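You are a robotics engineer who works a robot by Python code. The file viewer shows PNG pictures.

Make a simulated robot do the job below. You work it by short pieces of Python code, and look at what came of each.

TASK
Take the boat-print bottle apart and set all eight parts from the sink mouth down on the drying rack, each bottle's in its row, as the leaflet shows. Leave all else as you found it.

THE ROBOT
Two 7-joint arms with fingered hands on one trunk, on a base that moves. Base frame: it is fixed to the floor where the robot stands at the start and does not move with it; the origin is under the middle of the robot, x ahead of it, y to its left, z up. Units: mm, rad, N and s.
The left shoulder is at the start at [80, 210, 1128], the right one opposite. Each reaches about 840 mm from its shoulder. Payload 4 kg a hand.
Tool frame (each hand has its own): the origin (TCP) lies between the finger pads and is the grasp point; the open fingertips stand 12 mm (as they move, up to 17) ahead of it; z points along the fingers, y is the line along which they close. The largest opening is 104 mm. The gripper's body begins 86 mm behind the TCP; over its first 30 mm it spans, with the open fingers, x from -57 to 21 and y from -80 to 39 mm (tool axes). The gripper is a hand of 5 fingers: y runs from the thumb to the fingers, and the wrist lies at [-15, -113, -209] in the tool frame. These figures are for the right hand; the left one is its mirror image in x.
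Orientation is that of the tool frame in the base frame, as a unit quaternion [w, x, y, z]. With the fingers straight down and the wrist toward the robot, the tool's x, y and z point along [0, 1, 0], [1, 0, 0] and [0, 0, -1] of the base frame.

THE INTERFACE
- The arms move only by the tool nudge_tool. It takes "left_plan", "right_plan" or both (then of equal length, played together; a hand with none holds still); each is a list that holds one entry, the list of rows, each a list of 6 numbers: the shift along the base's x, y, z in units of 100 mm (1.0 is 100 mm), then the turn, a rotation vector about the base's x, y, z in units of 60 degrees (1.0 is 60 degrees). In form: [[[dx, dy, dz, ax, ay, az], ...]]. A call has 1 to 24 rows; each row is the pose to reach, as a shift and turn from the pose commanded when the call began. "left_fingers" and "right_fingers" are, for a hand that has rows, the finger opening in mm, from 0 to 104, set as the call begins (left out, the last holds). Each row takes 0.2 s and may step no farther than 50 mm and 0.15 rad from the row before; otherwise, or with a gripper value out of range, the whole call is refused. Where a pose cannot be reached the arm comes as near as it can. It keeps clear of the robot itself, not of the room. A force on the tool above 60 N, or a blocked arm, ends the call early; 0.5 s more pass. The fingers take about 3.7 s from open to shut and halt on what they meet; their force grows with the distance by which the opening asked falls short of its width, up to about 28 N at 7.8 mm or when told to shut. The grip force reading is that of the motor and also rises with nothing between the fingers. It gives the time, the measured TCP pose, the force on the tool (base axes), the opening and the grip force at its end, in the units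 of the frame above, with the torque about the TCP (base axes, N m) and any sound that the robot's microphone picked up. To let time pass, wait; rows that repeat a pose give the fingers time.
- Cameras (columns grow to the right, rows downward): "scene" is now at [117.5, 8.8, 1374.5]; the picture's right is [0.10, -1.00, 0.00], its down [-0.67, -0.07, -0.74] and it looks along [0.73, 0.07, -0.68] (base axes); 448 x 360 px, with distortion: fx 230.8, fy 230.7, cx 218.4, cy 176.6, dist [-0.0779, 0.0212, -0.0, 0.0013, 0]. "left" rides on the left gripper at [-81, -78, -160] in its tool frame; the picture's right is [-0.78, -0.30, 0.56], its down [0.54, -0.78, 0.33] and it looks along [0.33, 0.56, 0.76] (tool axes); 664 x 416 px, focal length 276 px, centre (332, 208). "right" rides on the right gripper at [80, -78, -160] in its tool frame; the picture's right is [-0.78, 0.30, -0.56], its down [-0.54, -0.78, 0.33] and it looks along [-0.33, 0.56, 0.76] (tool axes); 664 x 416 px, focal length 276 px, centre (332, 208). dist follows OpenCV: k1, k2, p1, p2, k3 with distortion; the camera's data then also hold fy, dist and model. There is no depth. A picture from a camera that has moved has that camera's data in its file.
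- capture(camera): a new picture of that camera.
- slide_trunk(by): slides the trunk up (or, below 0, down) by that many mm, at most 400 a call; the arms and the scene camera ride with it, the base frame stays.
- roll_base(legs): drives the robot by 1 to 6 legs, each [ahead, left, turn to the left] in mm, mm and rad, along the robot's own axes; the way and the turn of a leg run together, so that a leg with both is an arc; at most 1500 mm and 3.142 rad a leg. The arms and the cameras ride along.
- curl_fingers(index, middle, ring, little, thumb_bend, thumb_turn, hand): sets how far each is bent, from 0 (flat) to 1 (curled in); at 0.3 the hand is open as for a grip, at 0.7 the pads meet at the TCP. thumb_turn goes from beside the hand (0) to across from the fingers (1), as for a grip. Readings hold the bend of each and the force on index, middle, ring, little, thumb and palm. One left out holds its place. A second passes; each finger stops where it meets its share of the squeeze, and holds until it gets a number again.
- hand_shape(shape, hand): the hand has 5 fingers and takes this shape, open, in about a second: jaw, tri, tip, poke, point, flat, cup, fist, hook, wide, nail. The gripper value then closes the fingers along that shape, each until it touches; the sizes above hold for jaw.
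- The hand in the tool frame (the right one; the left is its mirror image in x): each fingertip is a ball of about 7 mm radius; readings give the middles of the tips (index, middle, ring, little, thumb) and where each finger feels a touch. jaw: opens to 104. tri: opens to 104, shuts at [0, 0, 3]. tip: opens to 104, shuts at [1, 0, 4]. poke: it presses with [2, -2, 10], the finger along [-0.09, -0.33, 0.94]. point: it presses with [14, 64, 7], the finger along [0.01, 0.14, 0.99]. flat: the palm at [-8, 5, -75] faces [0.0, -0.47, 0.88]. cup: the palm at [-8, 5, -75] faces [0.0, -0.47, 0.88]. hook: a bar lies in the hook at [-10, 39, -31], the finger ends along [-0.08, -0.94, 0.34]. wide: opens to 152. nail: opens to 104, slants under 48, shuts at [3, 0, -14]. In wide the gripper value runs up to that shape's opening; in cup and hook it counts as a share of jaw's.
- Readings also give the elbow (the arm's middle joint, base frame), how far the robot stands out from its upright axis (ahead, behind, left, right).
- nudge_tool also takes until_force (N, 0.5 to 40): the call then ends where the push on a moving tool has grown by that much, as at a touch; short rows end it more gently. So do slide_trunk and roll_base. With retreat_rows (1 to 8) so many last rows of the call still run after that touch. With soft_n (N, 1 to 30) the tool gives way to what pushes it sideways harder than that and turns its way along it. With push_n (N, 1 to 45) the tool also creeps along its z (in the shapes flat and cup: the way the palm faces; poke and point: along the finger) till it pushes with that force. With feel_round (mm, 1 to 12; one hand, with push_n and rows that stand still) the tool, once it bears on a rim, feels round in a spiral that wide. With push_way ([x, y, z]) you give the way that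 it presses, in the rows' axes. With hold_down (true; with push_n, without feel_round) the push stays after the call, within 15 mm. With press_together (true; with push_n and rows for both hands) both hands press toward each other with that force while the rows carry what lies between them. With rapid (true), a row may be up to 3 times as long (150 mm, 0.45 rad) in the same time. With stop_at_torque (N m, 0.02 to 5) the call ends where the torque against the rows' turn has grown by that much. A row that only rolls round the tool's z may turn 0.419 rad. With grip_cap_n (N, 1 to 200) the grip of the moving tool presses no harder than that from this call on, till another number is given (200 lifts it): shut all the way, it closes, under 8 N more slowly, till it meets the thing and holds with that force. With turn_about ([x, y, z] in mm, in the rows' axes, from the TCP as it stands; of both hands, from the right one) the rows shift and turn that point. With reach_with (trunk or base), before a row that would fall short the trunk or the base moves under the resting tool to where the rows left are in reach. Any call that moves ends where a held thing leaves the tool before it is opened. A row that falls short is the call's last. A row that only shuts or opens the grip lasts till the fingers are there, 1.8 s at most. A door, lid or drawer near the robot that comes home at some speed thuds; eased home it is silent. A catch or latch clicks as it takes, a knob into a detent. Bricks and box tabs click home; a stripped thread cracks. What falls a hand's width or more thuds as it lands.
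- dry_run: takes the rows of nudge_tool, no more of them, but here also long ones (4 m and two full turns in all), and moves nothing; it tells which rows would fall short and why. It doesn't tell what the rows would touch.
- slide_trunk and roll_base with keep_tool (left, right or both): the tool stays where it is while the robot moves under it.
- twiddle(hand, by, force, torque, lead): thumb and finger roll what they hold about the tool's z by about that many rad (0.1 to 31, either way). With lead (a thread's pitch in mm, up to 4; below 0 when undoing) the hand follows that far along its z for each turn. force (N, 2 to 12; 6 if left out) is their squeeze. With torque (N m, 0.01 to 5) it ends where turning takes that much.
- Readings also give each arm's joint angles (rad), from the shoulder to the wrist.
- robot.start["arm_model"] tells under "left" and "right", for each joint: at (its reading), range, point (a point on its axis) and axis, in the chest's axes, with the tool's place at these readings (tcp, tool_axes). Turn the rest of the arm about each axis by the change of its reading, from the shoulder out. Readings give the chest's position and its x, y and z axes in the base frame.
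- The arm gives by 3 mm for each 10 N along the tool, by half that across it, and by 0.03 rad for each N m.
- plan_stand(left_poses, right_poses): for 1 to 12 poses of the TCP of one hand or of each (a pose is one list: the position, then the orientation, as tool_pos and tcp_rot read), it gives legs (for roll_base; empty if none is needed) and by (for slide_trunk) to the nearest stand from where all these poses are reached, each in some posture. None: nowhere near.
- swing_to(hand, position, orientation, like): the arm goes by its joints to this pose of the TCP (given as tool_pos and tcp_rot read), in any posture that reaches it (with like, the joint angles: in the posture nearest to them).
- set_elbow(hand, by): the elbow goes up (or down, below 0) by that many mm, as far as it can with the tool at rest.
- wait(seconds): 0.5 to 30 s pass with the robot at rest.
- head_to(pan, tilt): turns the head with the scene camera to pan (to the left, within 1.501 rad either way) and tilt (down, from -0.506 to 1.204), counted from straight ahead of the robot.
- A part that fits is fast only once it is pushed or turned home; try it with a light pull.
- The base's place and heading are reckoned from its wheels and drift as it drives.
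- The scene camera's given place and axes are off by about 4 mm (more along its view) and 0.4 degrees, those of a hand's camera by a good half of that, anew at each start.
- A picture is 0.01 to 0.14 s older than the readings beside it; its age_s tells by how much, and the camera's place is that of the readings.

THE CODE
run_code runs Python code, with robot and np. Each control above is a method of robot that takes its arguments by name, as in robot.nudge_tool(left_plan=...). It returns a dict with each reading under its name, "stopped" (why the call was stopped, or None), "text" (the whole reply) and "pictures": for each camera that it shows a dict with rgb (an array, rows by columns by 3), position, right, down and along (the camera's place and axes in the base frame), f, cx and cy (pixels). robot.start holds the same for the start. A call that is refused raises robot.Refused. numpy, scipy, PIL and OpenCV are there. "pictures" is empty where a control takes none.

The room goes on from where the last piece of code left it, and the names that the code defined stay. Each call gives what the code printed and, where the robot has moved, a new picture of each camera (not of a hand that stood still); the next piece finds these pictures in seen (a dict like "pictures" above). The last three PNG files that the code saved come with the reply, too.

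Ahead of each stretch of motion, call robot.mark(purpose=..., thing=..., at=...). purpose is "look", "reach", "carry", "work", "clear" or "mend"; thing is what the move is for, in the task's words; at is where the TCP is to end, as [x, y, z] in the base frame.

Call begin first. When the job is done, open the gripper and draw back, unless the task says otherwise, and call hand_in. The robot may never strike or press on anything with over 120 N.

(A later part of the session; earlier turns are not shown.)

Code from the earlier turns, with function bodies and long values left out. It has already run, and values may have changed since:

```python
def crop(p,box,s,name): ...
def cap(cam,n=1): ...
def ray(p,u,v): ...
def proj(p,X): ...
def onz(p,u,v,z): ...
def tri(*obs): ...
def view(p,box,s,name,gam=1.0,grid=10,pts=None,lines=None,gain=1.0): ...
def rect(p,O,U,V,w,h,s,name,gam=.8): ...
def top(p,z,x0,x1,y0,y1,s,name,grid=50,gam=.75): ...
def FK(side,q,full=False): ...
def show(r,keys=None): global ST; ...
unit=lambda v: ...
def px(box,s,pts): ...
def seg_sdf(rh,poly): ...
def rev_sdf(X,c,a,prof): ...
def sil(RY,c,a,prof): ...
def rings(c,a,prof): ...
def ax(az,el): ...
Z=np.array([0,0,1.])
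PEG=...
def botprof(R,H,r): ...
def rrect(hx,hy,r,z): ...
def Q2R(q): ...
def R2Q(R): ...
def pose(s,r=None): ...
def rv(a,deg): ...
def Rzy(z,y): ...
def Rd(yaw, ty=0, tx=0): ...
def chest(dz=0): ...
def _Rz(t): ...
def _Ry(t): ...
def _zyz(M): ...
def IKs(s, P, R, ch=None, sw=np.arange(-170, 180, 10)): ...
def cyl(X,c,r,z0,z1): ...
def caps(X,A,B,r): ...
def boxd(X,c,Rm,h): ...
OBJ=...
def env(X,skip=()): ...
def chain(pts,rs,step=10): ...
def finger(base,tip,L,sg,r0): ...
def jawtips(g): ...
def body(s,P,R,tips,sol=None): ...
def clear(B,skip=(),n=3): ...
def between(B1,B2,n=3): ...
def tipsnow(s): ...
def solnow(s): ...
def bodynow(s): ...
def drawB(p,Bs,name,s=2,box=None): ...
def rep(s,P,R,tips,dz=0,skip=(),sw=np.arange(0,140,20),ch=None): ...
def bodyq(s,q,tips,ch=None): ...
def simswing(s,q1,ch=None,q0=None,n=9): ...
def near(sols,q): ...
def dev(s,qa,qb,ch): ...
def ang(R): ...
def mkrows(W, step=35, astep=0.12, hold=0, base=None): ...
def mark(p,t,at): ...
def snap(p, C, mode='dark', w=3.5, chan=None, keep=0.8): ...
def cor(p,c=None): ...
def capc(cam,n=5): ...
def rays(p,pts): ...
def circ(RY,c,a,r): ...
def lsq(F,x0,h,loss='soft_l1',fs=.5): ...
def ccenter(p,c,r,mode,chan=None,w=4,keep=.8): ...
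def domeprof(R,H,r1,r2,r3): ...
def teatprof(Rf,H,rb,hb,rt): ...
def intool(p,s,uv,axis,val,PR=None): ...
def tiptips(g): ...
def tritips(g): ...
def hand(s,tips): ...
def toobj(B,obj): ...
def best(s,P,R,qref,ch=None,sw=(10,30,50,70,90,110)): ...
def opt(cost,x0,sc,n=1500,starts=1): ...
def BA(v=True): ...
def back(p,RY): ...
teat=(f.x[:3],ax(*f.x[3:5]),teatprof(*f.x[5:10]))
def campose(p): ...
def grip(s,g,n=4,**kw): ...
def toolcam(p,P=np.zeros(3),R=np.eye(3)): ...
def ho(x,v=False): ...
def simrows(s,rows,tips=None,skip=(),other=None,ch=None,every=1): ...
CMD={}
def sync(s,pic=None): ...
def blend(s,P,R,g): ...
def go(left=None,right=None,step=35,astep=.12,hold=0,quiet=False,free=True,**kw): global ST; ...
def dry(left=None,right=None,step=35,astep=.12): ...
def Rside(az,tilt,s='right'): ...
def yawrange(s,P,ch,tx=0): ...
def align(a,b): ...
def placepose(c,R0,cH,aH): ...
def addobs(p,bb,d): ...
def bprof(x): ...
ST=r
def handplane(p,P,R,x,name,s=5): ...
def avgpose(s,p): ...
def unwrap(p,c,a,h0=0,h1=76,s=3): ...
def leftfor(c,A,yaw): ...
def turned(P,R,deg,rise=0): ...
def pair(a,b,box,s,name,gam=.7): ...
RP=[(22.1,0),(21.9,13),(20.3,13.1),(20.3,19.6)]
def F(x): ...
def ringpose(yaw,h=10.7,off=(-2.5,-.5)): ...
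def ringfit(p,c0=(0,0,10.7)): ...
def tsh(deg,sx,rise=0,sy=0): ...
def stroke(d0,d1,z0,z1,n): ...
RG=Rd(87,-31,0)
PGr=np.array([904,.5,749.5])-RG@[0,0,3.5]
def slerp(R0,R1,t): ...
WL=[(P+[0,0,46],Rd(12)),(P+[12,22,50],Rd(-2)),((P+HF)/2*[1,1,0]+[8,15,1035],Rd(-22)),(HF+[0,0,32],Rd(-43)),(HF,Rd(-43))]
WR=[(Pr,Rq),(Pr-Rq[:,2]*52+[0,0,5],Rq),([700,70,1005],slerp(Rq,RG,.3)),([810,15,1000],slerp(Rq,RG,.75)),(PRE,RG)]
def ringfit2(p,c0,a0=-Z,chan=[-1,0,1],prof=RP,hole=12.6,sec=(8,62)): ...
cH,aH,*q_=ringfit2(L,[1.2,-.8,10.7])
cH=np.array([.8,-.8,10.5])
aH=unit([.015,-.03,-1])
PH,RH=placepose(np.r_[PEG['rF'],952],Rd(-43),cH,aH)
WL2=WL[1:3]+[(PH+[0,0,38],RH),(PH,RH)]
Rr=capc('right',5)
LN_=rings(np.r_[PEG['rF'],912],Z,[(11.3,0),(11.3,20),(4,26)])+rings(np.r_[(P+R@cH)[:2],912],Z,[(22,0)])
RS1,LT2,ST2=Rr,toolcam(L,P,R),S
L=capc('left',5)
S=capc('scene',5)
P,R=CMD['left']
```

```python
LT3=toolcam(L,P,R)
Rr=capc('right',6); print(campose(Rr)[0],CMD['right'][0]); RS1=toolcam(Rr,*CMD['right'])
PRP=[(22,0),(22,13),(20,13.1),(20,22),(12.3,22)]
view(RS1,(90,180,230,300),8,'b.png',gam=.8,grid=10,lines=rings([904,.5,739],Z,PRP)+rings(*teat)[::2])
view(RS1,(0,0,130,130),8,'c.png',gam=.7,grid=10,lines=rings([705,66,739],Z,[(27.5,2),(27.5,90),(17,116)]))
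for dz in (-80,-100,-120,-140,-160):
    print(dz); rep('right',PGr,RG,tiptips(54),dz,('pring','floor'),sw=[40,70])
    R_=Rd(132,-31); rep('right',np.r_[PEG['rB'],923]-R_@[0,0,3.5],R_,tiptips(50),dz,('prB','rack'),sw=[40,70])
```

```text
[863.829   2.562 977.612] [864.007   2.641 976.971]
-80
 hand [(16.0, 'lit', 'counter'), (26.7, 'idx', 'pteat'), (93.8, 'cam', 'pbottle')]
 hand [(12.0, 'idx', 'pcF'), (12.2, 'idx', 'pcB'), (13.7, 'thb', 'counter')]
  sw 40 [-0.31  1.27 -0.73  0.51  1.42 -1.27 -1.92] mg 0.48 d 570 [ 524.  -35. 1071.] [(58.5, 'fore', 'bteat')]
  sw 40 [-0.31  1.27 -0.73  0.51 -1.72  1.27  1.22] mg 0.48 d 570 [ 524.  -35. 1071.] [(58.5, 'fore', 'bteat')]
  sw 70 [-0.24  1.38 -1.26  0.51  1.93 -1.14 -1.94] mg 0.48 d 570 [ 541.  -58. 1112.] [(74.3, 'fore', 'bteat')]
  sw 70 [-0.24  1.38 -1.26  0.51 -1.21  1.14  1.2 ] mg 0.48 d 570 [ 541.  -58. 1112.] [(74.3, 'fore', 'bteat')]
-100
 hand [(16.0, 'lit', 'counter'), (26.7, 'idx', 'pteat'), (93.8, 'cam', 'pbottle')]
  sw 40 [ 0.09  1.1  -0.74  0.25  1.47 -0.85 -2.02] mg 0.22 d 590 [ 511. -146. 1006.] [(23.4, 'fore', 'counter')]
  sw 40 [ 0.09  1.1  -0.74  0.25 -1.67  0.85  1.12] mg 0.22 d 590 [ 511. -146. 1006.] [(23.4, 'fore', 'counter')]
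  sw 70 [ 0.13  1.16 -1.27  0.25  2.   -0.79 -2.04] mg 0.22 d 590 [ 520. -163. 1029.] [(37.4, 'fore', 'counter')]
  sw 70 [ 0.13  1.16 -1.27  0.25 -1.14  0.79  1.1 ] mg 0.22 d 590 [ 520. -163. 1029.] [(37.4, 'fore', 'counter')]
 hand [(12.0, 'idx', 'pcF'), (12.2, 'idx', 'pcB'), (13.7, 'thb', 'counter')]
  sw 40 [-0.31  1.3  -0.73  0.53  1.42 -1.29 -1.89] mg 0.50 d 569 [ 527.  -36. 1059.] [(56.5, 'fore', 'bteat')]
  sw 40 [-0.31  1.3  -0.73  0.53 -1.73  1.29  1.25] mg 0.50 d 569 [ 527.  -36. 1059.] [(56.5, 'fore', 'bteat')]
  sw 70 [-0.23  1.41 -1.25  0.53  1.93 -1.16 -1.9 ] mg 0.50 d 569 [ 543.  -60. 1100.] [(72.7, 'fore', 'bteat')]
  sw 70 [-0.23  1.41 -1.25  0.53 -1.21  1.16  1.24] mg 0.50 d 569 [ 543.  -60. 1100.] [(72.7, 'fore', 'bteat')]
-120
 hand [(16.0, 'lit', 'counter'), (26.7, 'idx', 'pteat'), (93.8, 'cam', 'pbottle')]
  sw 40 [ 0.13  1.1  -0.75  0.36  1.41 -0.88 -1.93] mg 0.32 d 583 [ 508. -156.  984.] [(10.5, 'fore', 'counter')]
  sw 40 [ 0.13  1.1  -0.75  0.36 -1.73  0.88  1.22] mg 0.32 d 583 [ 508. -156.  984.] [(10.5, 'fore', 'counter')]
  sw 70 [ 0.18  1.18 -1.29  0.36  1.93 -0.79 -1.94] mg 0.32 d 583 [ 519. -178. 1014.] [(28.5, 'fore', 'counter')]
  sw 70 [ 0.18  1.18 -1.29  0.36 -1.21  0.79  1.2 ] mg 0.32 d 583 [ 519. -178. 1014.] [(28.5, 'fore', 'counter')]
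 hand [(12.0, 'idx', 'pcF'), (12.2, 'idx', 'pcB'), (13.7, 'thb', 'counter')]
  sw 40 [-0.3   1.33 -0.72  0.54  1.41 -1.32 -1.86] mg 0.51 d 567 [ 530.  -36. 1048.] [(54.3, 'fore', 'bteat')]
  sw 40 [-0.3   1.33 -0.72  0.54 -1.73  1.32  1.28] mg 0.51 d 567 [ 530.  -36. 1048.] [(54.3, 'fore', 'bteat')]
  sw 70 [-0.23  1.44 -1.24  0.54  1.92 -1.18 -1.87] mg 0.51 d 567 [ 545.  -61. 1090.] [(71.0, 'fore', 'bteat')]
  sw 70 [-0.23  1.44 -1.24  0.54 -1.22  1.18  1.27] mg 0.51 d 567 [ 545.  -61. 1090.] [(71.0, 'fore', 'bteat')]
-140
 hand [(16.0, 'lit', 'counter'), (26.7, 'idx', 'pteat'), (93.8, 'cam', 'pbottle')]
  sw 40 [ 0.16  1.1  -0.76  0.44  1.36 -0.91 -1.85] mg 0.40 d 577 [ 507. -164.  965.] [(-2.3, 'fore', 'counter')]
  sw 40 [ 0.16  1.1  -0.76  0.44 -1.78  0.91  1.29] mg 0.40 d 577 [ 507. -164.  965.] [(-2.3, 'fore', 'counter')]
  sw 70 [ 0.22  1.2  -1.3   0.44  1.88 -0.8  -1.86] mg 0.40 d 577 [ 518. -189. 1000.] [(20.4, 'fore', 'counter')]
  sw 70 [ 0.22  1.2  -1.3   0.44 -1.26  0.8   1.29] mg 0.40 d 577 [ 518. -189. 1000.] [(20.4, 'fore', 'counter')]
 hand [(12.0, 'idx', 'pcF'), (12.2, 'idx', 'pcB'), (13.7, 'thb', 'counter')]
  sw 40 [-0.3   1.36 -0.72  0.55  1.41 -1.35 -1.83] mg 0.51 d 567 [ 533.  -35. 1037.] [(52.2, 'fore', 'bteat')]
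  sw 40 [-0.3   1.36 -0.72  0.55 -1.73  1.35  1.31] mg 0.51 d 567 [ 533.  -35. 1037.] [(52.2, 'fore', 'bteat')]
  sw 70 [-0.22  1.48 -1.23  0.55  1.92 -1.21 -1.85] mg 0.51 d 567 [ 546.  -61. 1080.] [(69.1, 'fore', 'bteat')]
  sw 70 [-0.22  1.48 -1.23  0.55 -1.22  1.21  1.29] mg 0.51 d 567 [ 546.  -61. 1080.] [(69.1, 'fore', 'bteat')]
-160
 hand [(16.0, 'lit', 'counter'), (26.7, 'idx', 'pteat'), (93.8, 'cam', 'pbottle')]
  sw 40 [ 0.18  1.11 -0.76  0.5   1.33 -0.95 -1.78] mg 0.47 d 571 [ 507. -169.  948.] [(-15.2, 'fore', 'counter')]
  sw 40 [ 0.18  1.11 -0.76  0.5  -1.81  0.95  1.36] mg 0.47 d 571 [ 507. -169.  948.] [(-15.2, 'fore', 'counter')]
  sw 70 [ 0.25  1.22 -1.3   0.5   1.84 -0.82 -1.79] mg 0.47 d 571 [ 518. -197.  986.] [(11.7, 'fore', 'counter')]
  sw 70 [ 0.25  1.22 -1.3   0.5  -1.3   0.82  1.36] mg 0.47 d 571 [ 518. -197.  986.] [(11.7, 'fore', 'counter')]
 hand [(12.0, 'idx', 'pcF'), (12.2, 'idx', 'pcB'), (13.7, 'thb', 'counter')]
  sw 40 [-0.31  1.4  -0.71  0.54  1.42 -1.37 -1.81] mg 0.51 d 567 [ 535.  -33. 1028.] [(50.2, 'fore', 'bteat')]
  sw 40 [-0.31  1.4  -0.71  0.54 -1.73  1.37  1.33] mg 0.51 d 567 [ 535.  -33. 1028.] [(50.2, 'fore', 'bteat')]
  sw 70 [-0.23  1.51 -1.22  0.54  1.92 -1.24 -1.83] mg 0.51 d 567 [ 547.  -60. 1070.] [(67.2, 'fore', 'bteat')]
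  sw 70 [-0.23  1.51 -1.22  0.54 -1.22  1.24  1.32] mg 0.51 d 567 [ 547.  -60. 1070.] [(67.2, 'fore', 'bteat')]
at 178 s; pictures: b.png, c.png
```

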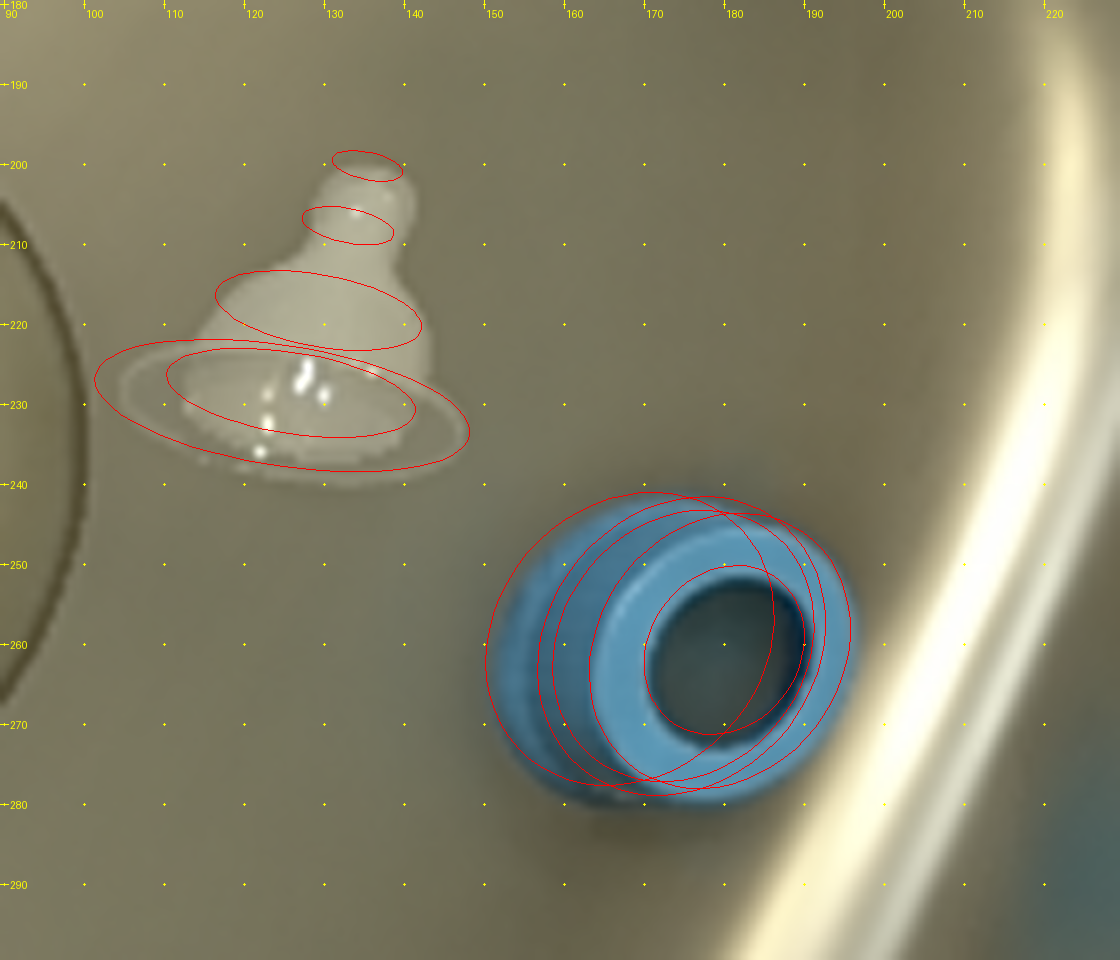

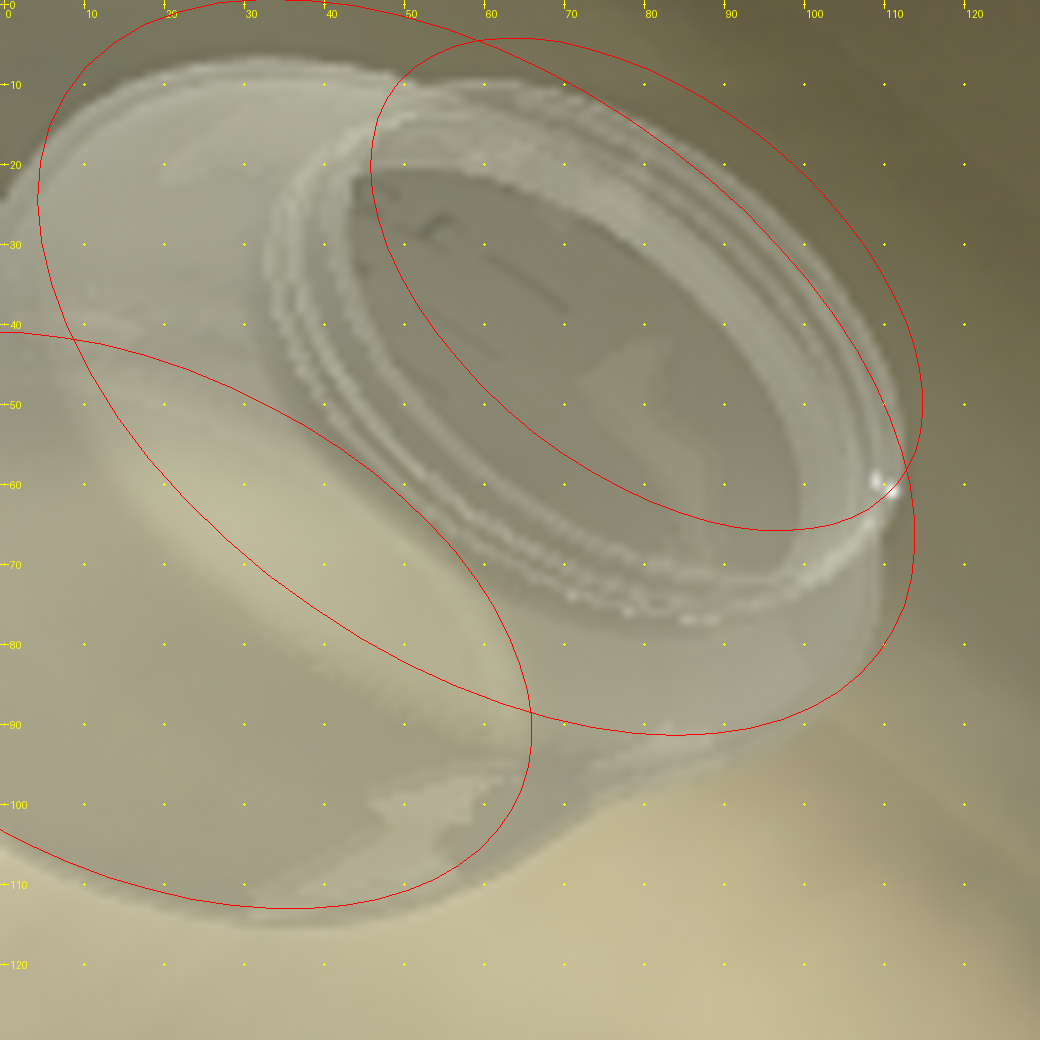

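```python
OBJ['prF']=(list(PEG['rF']),22,909,934)
PW=np.array([585,375,1165.])
mark('clear','boat bottle ring',PW)
grip('left',51,n=1)
P,R=CMD['left']
r=go(left=[(P+[0,0,24],R),(P+[0,-3,90],R),(PW,Rd(-45))],step=[12,33,45])
S=capc('scene',5); view(S,(100,140,220,240),9,'c.png',gam=.8,grid=0,lines=rings(np.r_[PEG['rF'],912],Z,RP[::3]))
```

```text
stopped: None t 179.8
left pos [675.6, 297.2, 923.1] rot [-0.02, 0.917, 0.398, 0.001] F [0.3, -0.3, 0.3] T [0.02, 0.01, 0.01] gap 51.5 grip 0.0 ff [0.0, 0.0, 0.1, 0.0, 0.1, 0.0] q [1.042, 1.342, -1.792, 1.649, 1.377, -0.763, -0.131] elb [379.2, 571.3, 1193.4]
{'left_mean force': [-0.18, 0.37, 0.13], 'right_mean force': [-0.02, 0.21, 0.22], "left joints allow a turn about the tool's z of": [2.793, -2.967]}
[[-8.7, 33.2, 3.9], [7.9, 32.3, 3.6], [24.9, -6.3, -55.8], [36.5, -8.3, -63.3], [0.2, -33.2, 3.1]]
stopped: None t 183.0
left pos [582.8, 374.2, 1166.1] rot [-0.002, 0.924, 0.382, -0.001] F [1.1, -0.6, 1.0] T [-0.01, 0.02, -0.01] gap 51.7 grip 0.1 ff [0.0, 0.1, 0.0, 0.1, 0.0, 0.0] q [1.463, 1.695, -1.19, 1.862, 2.011, -1.281, -0.321] elb [261.4, 607.7, 1287.1]
{"left joints allow a turn about the tool's z of": [1.396, -0.349]}
at 183 s; pictures: scene, left, c.png
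```

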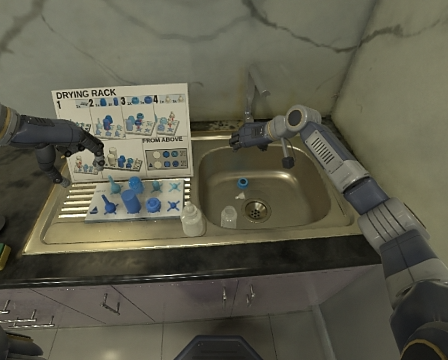

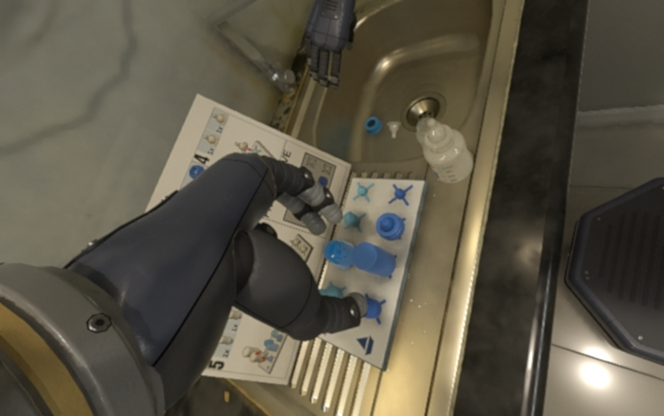

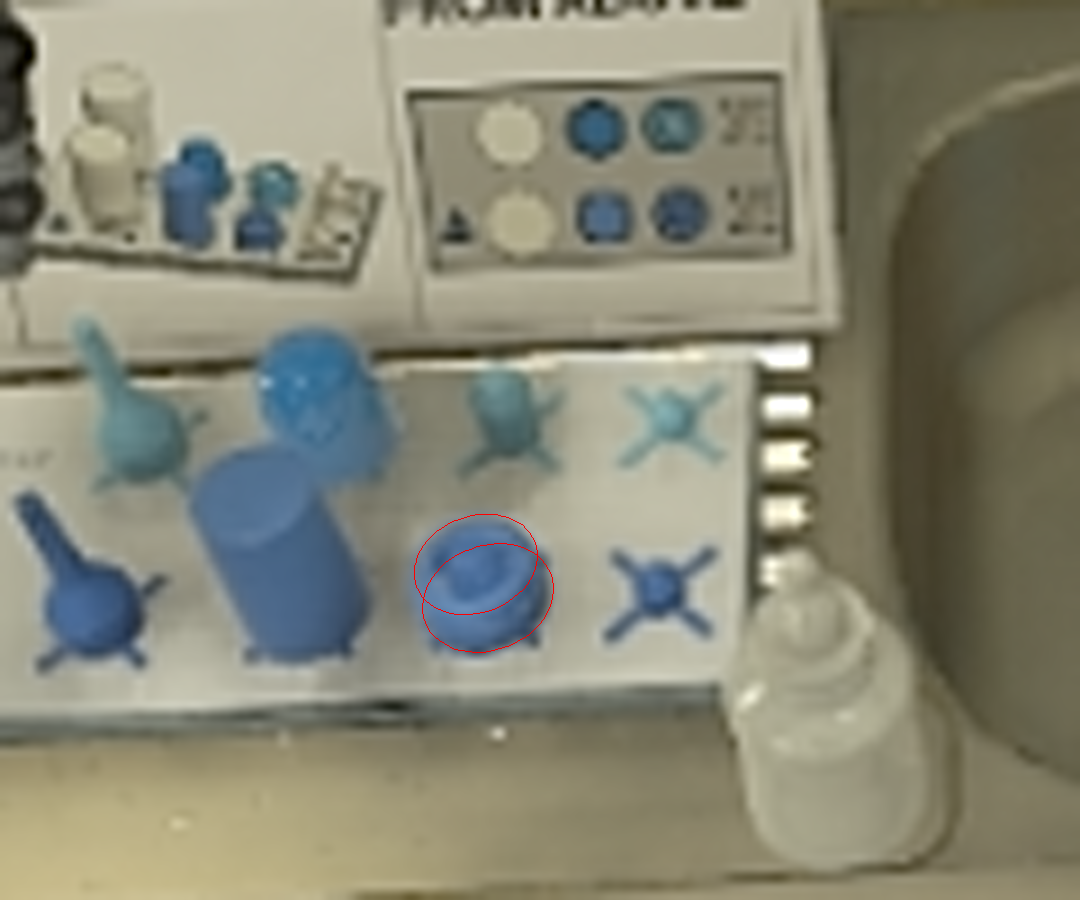

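```python
ST3=S; LT4=toolcam(capc('left',5),*CMD['left'])
mark('reach','plain bottle ring',PGr)
r=robot.hand_shape(shape='tip',hand='right')
c0=np.array(ST['chest position'])
r=robot.slide_trunk(by=-110); show(r); print(c0,r['chest position'],r['right_fingertips'])
for s in ('left','right'):
    CMD[s]=(CMD[s][0]+[0,0,-110],CMD[s][1]); print(pose(s)[0]-CMD[s][0]); blend(s,*pose(s),.5)
Rr=capc('right',6); RS2=toolcam(Rr,*CMD['right']); print(campose(Rr)[0],CMD['right'][0])
view(RS2,(120,170,300,330),6,'b.png',gam=.8,grid=10,lines=rings([904.5,-1.5,739],Z,PRP)+rings(*teat)[::2])
```

```text
stopped: None t 185.8
left pos [582.9, 374.9, 1057.6] rot [-0.001, 0.924, 0.383, -0.001] F [0.0, 0.3, 0.5] T [-0.04, 0.02, -0.02] gap 51.7 grip 0.0 ff [0.0, 0.1, 0.0, 0.1, 0.0, 0.1] q [1.459, 1.696, -1.187, 1.861, 2.011, -1.285, -0.318] elb [264.9, 612.2, 1174.7]
right pos [865.8, 2.4, 868.1] rot [0.269, 0.026, 0.963, -0.008] F [-0.9, 0.7, 0.2] T [-0.02, -0.02, 0.02] gap 98.7 grip 0.1 ff [0.0, 0.0, 0.0, 0.0, 0.1, 0.0] q [0.393, 1.122, -1.012, 0.935, 1.346, -1.009, -1.443] elb [488.9, -228.5, 1003.5]
[ 173.8  100.9 1255.8] [173.3, 100.5, 1145.2] [[-0.3, 58.9, 1.8], [-9.1, -4.3, -47.1], [-24.6, -7.4, -54.9], [-35.6, -8.0, -61.2], [0.1, -59.7, 1.6]]
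[-1.44  0.14  2.27]
[ 1.793 -0.241  1.129]
[864.02    1.57  868.124] [864.904   2.521 867.536]
at 186 s; pictures: scene, right, left, b.png
```

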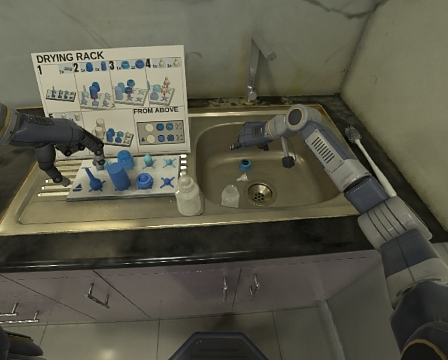

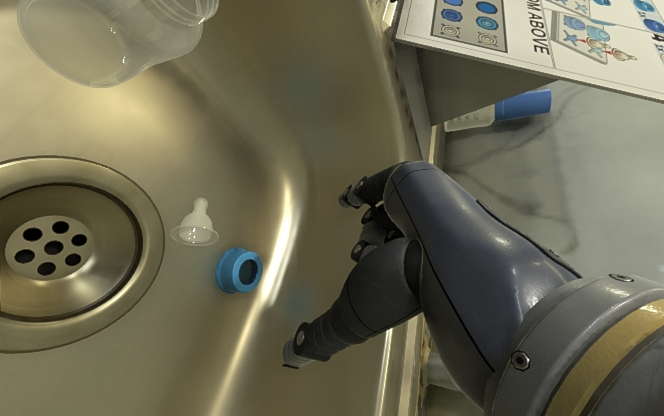

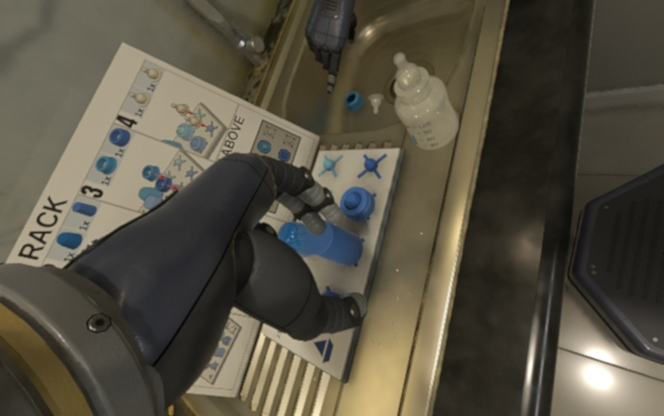

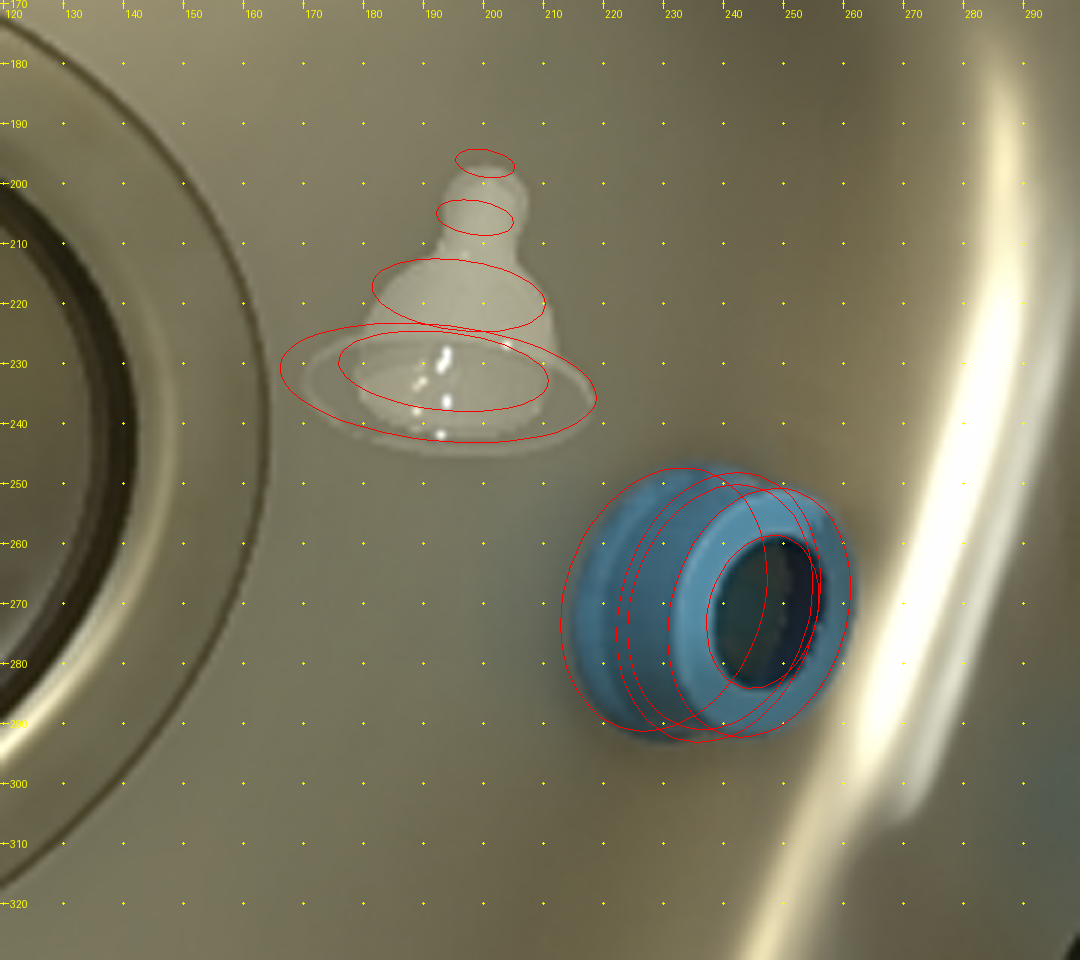

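```python
LT5=toolcam(capc('left',6),*CMD['left']); ST4=capc('scene',6)
obs=[]
for p in (RS1,RS2,LT3,LT2,LT5,ST4):
    try:
        uv,c,r_,e=ccenter(p,[905.5,-1.5,761],12.3,'out',None,3); print(uv.round(1),c.round(1),round(r_,1),round(e,2)); obs.append((p,uv))
    except Exception as ex: print(ex)
def tri2(obs):
    A=np.zeros((3,3));b=np.zeros(3); RY=[]
    for p,uv in obs:
        O,D=rays(p,np.array([uv],float)); o,d=O[0],unit(D[0]); M=np.eye(3)-np.outer(d,d); A+=M;b+=M@o; RY.append((o,M))
    x=np.linalg.solve(A,b); return x,[round(float(np.linalg.norm(M@(x-o))),1) for o,M in RY]
print(tri2(obs),tri2(obs[:2]))
PGr=np.array([905.3,-1.5,752.5])-RG@[.5,0,3.5]
WR=[(PGr-RG[:,2]*28+[0,0,8],RG),(PGr,RG)]
rows=dry(right=WR,step=[22,12]); simrows('right',rows['right'],tips=tiptips(58),skip=('pring','floor'))
rep('right',PGr,RG,tiptips(58),0,('pring','floor'),sw=[20,50,80])
```

```text
[181.1 262.3] [905.9  -0.6 761. ] 12.6 0.01
[248.1 271.5] [905.9  -1.  761. ] 12.5 0.09
[344.4  72.8] [901.6   1.4 761. ] 11.7 0.07
[354.4  86.1] [905.6  -1.9 761. ] 11.7 0.17
[350.7  98. ] [905.6   1.8 761. ] 11.4 0.1
[244.1 161.6] [907.3   3.2 761. ] 15.7 0.54
(array([905.852,   0.12 , 760.461]), [0.8, 1.1, 2.7, 2.1, 1.1, 3.4]) (array([906.165,  -0.737, 760.723]), [0.2, 0.2])
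7 rows: ['every row is in reach']
0 [871.   2. 848.] sw 50 [ 0.35  1.11 -0.99  0.84  1.36 -0.98 -1.52] dq 0.09 mg 0.81 [(38.3, 'fore', 'counter'), (75.2, 'idx', 'pteat')] 
1 [877.   1. 828.] sw 50 [ 0.33  1.1  -0.99  0.77  1.39 -0.94 -1.59] dq 0.08 mg 0.73 [(35.5, 'fore', 'counter'), (59.3, 'idx', 'pteat')] 
2 [883.   0. 808.] sw 50 [ 0.29  1.09 -0.98  0.68  1.43 -0.91 -1.67] dq 0.09 mg 0.64 [(33.9, 'fore', 'counter'), (46.7, 'idx', 'pteat')] 
3 [890.  -1. 788.] sw 50 [ 0.25  1.09 -0.97  0.57  1.48 -0.88 -1.76] dq 0.11 mg 0.53 [(29.9, 'fore', 'counter'), (39.9, 'idx', 'pteat')] 
4 [894.  -1. 777.] sw 50 [ 0.21  1.1  -0.95  0.49  1.52 -0.87 -1.82] dq 0.08 mg 0.45 [(24.9, 'lit', 'counter'), (38.9, 'idx', 'pteat')] 
5 [899.  -1. 766.] sw 50 [ 0.17  1.11 -0.94  0.4   1.56 -0.86 -1.9 ] dq 0.09 mg 0.36 [(19.7, 'lit', 'counter'), (36.8, 'idx', 'pteat')] 
6 [904.  -1. 756.] sw 50 [ 0.12  1.13 -0.92  0.28  1.62 -0.85 -1.99] dq 0.12 mg 0.25 [(14.5, 'lit', 'counter'), (29.7, 'idx', 'pteat')] 
 hand [(14.5, 'lit', 'counter'), (29.7, 'idx', 'pteat'), (96.3, 'cam', 'pbottle')]
  sw 20 [ 0.06  1.09 -0.37  0.28  1.11 -0.92 -2.01] mg 0.25 d 589 [ 507. -131.  990.] [(15.0, 'fore', 'counter')]
  sw 20 [ 0.06  1.09 -0.37  0.28 -2.03  0.92  1.14] mg 0.25 d 589 [ 507. -131.  990.] [(15.0, 'fore', 'counter')]
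  sw 50 [ 0.12  1.13 -0.92  0.28  1.62 -0.85 -1.99] mg 0.25 d 589 [ 513. -157. 1007.] [(25.5, 'fore', 'counter')]
  sw 50 [ 0.12  1.13 -0.92  0.28 -1.52  0.85  1.15] mg 0.25 d 589 [ 513. -157. 1007.] [(25.5, 'fore', 'counter')]
  sw 80 [ 0.15  1.2  -1.45  0.28  2.16 -0.78 -2.02] mg 0.25 d 589 [ 523. -170. 1034.] [(42.2, 'fore', 'counter')]
  sw 80 [ 0.15  1.2  -1.45  0.28 -0.98  0.78  1.12] mg 0.25 d 589 [ 523. -170. 1034.] [(42.2, 'fore', 'counter')]
at 186 s; pictures: scene
```

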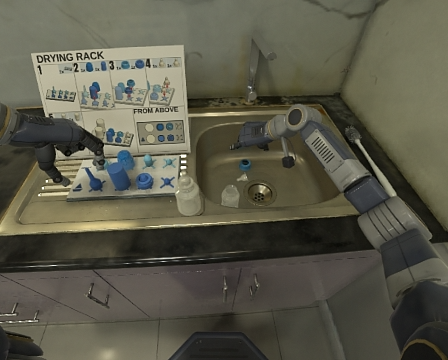

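```python
PGr=np.array([906,-.8,752.5])-RG@[.3,0,3.5]
WR=[(PGr-RG[:,2]*28+[0,0,8],RG),(PGr,RG)]
r=go(right=WR,step=[20,9],right_fingers=56); print(r['right_fingertips'],r['chest position'])
Rr=capc('right',6); T=toolcam(Rr,*CMD['right']); print(campose(Rr)[0],CMD['right'][0])
PRP=[(22.4,0),(22.4,4),(20,5),(20,22)]
uv,c,r_,e=ccenter(T,[906,-.8,761],12.5,'out',None,4); print(c,r_,e, CMD['right'][1].T@(c-[0,0,8.5]-CMD['right'][0]))
P,R=CMD['right']; tp=np.array(r['right_fingertips'])[[0,4]]@R.T+P; print(tp)
view(T,(220,170,400,330),6,'b.png',gam=.8,grid=10,lines=rings(c-[0,0,22],Z,PRP+[(12.5,22)]),pts=tp)
L=capc('left',5); view(L,(310,60,400,140),10,'a.png',gam=.7,grid=10)
```

```text
stopped: None t 188.3
right pos [903.0, -1.1, 754.9] rot [0.269, 0.026, 0.963, -0.008] F [0.0, 0.0, -0.5] T [-0.03, 0.02, -0.02] gap 54.0 grip 0.0 ff [0.1, 0.0, 0.0, 0.0, 0.1, 0.1] q [0.129, 1.107, -0.838, 0.328, 1.515, -0.853, -1.958] elb [509.4, -159.0, 996.0]
{"right joints allow a turn about the tool's z of": [0.698, -0.175]}
[[0.2, 35.1, 4.4], [-9.1, -4.3, -47.1], [-24.6, -7.4, -54.9], [-35.6, -8.0, -61.2], [0.2, -35.8, 2.3]] [173.7, 100.8, 1145.1]
[903.319   0.304 755.206] [904.02   -0.833 755.428]
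[908.494   0.079 761.   ] 12.82615694563524 0.23650225352378587 [-2.275  1.149  4.788]
[[907.974  34.105 751.541]
 [903.138 -36.638 753.37 ]]
at 188 s; pictures: scene, right, b.png, a.png
```

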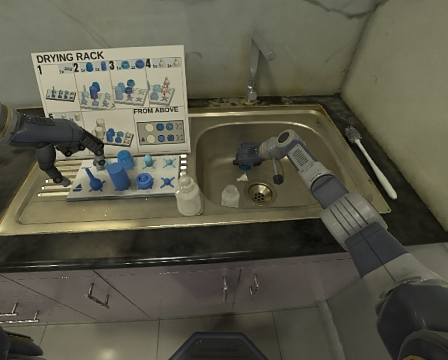

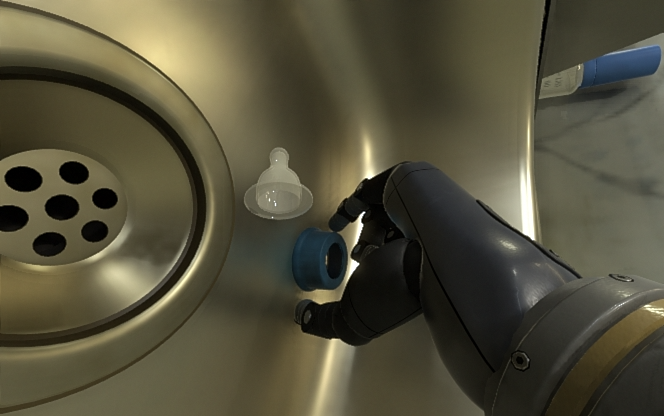

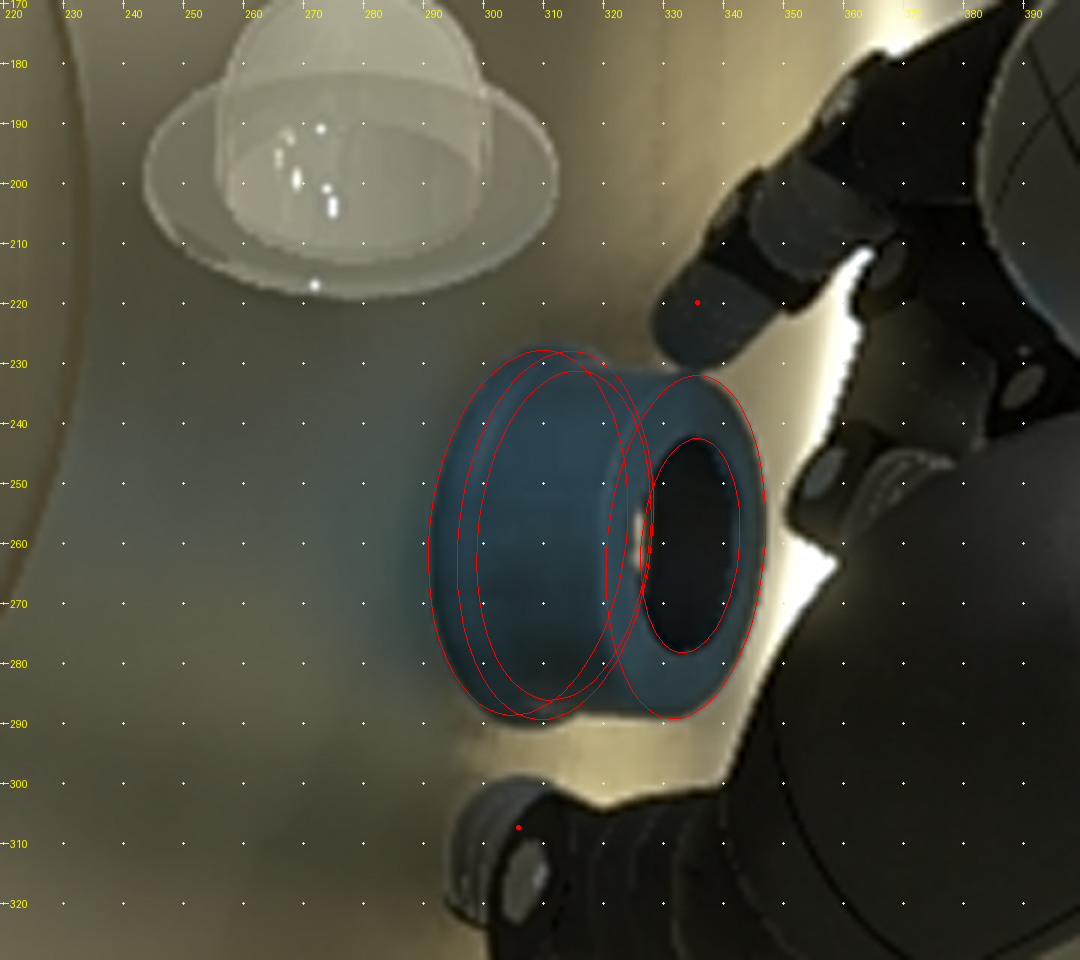

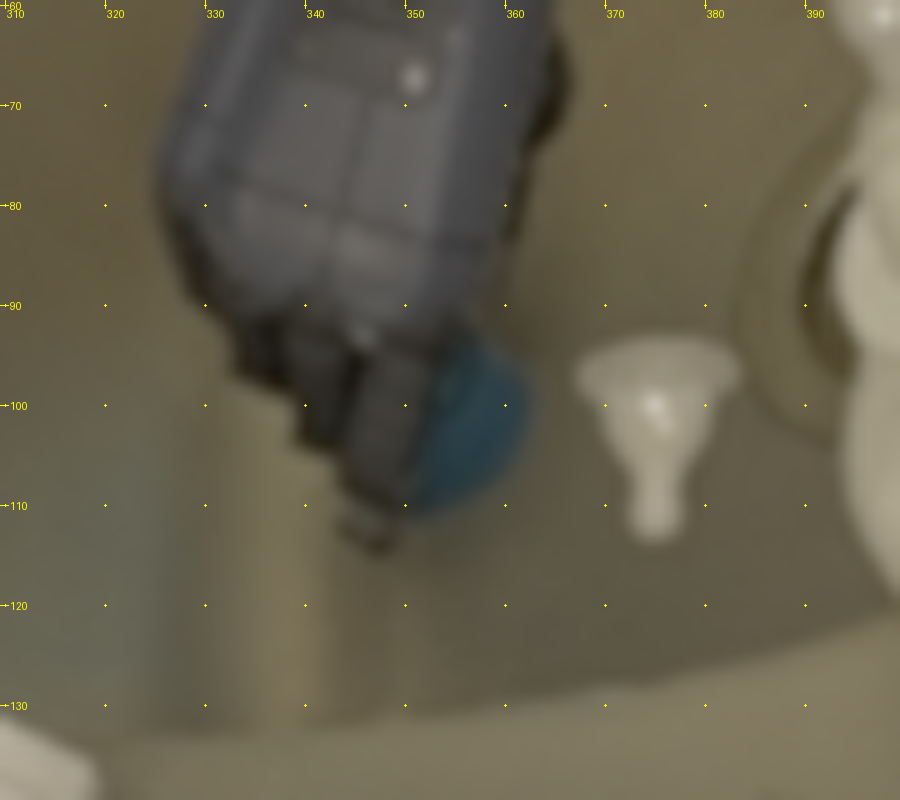

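```python
RS3=T; LT6=toolcam(L,*CMD['left'])
r=grip('right',0,n=2,grip_cap_n=9)
if 30<r['right_finger_gap']<42 and r['right_grip_force']>5:
    mark('carry','plain bottle ring',np.r_[PEG['rB'],928])
    P,R=CMD['right']
    r=go(right=[(P+[-4,0,16],R),(P+[-22,0,60],R)],step=[8,22]); print(r['right_fingertips'])
Rr=capc('right',6); T=toolcam(Rr)
cH0=np.array([.3,0,3.5])-RG.T@[0,0,13.5]; aH0=RG.T@Z
view(T,(260,190,400,330),7,'b.png',gam=.7,grid=10,lines=rings(cH0,aH0,PRP+[(12.5,22)]))
```

```text
stopped: None t 190.0
right pos [903.3, -1.2, 755.6] rot [0.268, 0.026, 0.963, -0.008] F [-0.7, -0.6, -1.1] T [0.01, 0.0, -0.01] gap 38.3 grip 9.0 ff [8.5, 0.0, 0.0, 0.1, 8.6, 0.0] q [0.133, 1.103, -0.84, 0.333, 1.513, -0.855, -1.955] elb [508.6, -157.8, 999.1]
{'left_mean force': [0.11, 0.07, -0.1], 'right_mean force': [0.0, 0.04, 0.0], 'right_touch': [[-1.3, 20.9, 5.3], None, None, None, [1.4, -22.0, 3.1]], "right joints allow a turn about the tool's z of": [0.698, -0.175]}
[[-0.3, 25.4, 4.3], [-9.1, -4.0, -54.4], [-24.8, -7.2, -63.2], [-35.4, -7.8, -67.9], [-0.4, -26.6, 3.9]]
stopped: None t 191.9
right pos [879.9, -1.6, 815.9] rot [0.269, 0.026, 0.963, -0.008] F [0.1, -0.3, 0.3] T [0.0, 0.02, -0.01] gap 37.7 grip 8.9 ff [8.2, 0.0, 0.0, 0.1, 8.0, 0.0] q [0.319, 1.079, -0.979, 0.744, 1.391, -0.929, -1.621] elb [492.0, -207.2, 996.4]
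{'right_touch': [[-1.5, 21.2, 4.8], None, None, None, [1.2, -22.3, 3.1]], "right joints allow a turn about the tool's z of": [3.316, -0.698]}
[[-0.3, 25.4, 4.3], [-8.8, -3.1, -59.1], [-24.5, -4.3, -64.8], [-38.0, -6.4, -70.6], [-0.4, -26.6, 3.9]]
at 192 s; pictures: scene, right, b.png
```

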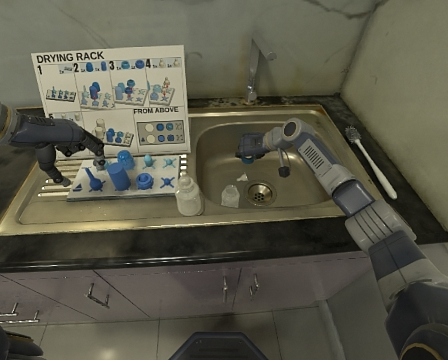

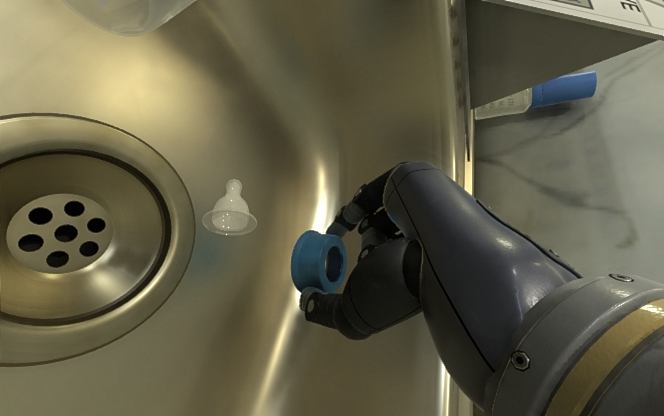

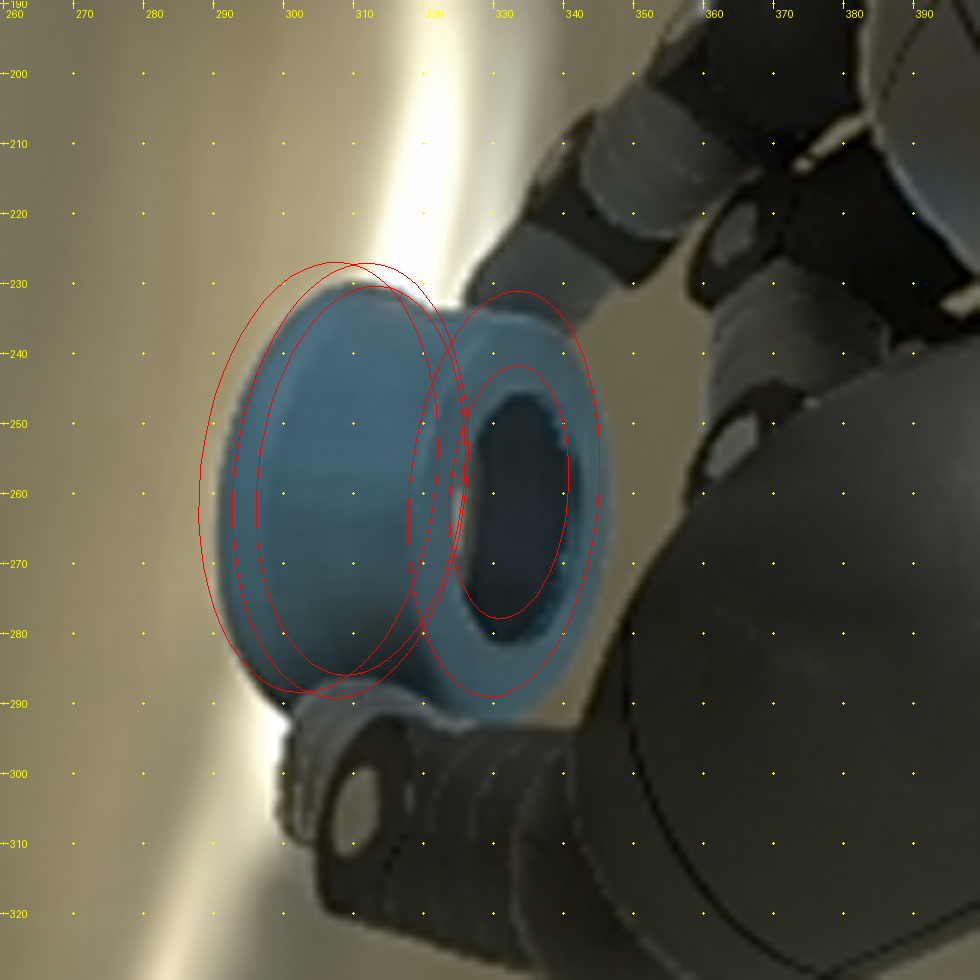

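```python
RS4=toolcam(Rr,*CMD['right'])
pp=lambda pts:px((260,190),7,pts)
A=rays(T,pp([(350,281),(300,302),(262,350),(235,420),(219,500),(218,570),(230,640),(255,690),(285,712)]))
B=rays(T,pp([(520,309),(560,332),(590,390),(607,470),(608,540),(593,620),(565,680),(530,712),(490,722)]))
C=rays(T,pp([(522,393),(552,412),(572,460),(578,510),(570,570),(545,622),(507,643),(472,620),(455,570),(452,520),(463,460),(488,412)]))
u=unit(np.cross(aH0,[0,1,0])); v=np.cross(aH0,u)
def F(x):
    a=unit(aH0+u*x[3]/50+v*x[4]/50); c=x[:3]
    return np.r_[circ(A,c,a,x[5]),circ(B,c+a*x[8],a,x[6]),circ(C,c+a*x[8],a,x[7]),((c+a*13)[1]+.6)*1.5,(x[7]-12.55)*2,(x[8]-22)*.3]
f=lsq(F,np.r_[cH0,0,0,22.4,20,12.5,22],.2); print(f.x,np.abs(f.fun).mean())
cH=f.x[:3]; aH=unit(aH0+u*f.x[3]/50+v*f.x[4]/50); print(cH,aH,cH0,aH0); PRP=[(f.x[5],0),(f.x[5],4),(f.x[6],5),(f.x[6],f.x[8])]
for yw in (126,130,134):
    P_,R_=placepose(np.r_[PEG['rB'],912],Rd(yw,-31),cH,aH); print(yw,clear(body('right',P_,R_,tiptips(50)),('prB','rack','counter'),5))
PB,RB=placepose(np.r_[PEG['rB'],912],Rd(131,-31),cH,aH)
WR=[([845,15,900],slerp(RG,RB,.1)),([790,75,985],slerp(RG,RB,.55)),([762,170,1015],slerp(RG,RB,.95)),(PB+[0,-35,85],RB),(PB+[0,-6,65],RB),(PB+[0,0,40],RB)]
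rows=dry(right=WR,step=[38,42,42,36,25,15]); simrows('right',rows['right'],other=bodynow('left'))
```

```text
[ 2.506 -0.693 16.726  1.971 -0.353 23.687 20.459 12.579 20.029] 0.18077806175575817
[ 2.506 -0.693 16.726] [-0.481  0.007 -0.877] [ 7.253  0.    15.072] [-0.515  0.    -0.857]
126 [(8.6, 'idx', 'pcF'), (12.5, 'idx', 'pcB'), (14.5, 'idx', 'pcB2'), (16.0, 'idx', 'prF'), (19.8, 'rng', 'pcB3')]
130 [(10.8, 'idx', 'pcF'), (13.2, 'idx', 'prF'), (14.7, 'idx', 'pcB'), (16.7, 'idx', 'pcB2'), (20.5, 'rng', 'pcB3')]
134 [(10.7, 'idx', 'prF'), (13.4, 'idx', 'pcF'), (16.9, 'idx', 'pcB'), (18.9, 'idx', 'pcB2'), (21.4, 'rng', 'pcB3')]
16 rows: ['every row is in reach']
0 [869.   4. 844.] sw 50 [ 0.35  1.11 -0.99  0.83  1.38 -0.99 -1.56] dq 0.09 mg 0.80 [(37.7, 'fore', 'counter'), (69.5, 'idx', 'pteat')] [(310.0, 'upper', 'upper')]
1 [857.  10. 872.] sw 50 [ 0.38  1.13 -0.99  0.93  1.37 -1.05 -1.49] dq 0.10 mg 0.89 [(43.0, 'fore', 'counter'), (95.2, 'thb', 'pteat')] [(310.0, 'upper', 'upper')]
2 [845.  15. 900.] sw 50 [ 0.4   1.15 -0.99  1.01  1.36 -1.11 -1.44] dq 0.08 mg 0.90 [(49.8, 'fore', 'counter'), (105.3, 'idx', 'pbottle')] [(310.0, 'upper', 'upper')]
3 [827.  35. 928.] sw 50 [ 0.39  1.19 -0.97  1.04  1.42 -1.2  -1.47] dq 0.09 mg 0.80 [(61.1, 'fore', 'counter'), (99.2, 'wrist', 'tap')] [(310.0, 'upper', 'upper')]
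4 [808.  55. 957.] sw 50 [ 0.36  1.24 -0.94  1.06  1.48 -1.29 -1.51] dq 0.09 mg 0.71 [(74.2, 'fore', 'counter'), (95.8, 'wrist', 'tap')] [(284.9, 'palm', 'idx')]
5 [790.  75. 985.] sw 50 [ 0.32  1.3  -0.92  1.05  1.54 -1.38 -1.54] dq 0.09 mg 0.63 [(88.9, 'fore', 'counter'), (97.0, 'wrist', 'tap')] [(251.6, 'idx', 'idx')]
6 [781. 107. 995.] sw 50 [ 0.24  1.33 -0.9   0.99  1.58 -1.42 -1.59] dq 0.08 mg 0.58 [(89.5, 'idx', 'counter'), (91.1, 'wrist', 'tap')] [(219.8, 'idx', 'idx')]
7 [ 771.  138. 1005.] sw 50 [ 0.15  1.37 -0.89  0.91  1.61 -1.47 -1.65] dq 0.09 mg 0.54 [(85.0, 'idx', 'bteat'), (90.6, 'wrist', 'tap')] [(188.6, 'idx', 'idx')]
8 [ 762.  170. 1015.] sw 50 [ 0.06  1.42 -0.88  0.81  1.64 -1.51 -1.72] dq 0.10 mg 0.50 [(74.5, 'idx', 'bteat'), (82.2, 'thb', 'leaflet')] [(158.1, 'idx', 'idx')]
9 [ 756.  202. 1014.] sw 50 [-0.02  1.43 -0.88  0.77  1.63 -1.48 -1.71] dq 0.07 mg 0.52 [(73.0, 'idx', 'bteat'), (76.8, 'thb', 'leaflet')] [(130.6, 'idx', 'mid')]
10 [ 750.  233. 1014.] sw 50 [-0.1   1.45 -0.87  0.72  1.61 -1.46 -1.7 ] dq 0.08 mg 0.55 [(76.9, 'idx', 'bteat'), (77.6, 'idx', 'prB')] [(104.6, 'idx', 'mid')]
11 [ 745.  265. 1013.] sw 50 [-0.18  1.47 -0.87  0.65  1.6  -1.43 -1.71] dq 0.08 mg 0.58 [(68.6, 'idx', 'prB'), (70.6, 'idx', 'pcF')] [(81.8, 'idx', 'mid')]
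12 [ 745.  280. 1003.] sw 50 [-0.22  1.46 -0.87  0.6   1.59 -1.4  -1.73] dq 0.05 mg 0.56 [(55.0, 'idx', 'pcF'), (57.7, 'idx', 'prB')] [(78.7, 'idx', 'mid')]
13 [745. 294. 993.] sw 50 [-0.27  1.46 -0.88  0.54  1.58 -1.38 -1.75] dq 0.06 mg 0.51 [(40.1, 'idx', 'pcF'), (41.7, 'idx', 'pcB3')] [(71.1, 'palm', 'mid')]
14 [745. 297. 980.] sw 50 [-0.27  1.44 -0.88  0.54  1.58 -1.36 -1.77] dq 0.02 mg 0.50 [(30.5, 'idx', 'pcF'), (31.5, 'idx', 'pcB3')] [(73.5, 'palm', 'mid')]
15 [745. 300. 968.] sw 50 [-0.28  1.43 -0.89  0.53  1.58 -1.34 -1.78] dq 0.02 mg 0.49 [(21.0, 'idx', 'pcF'), (23.3, 'idx', 'pcB3')] [(77.5, 'palm', 'mid')]
at 192 s; pictures: scene
```

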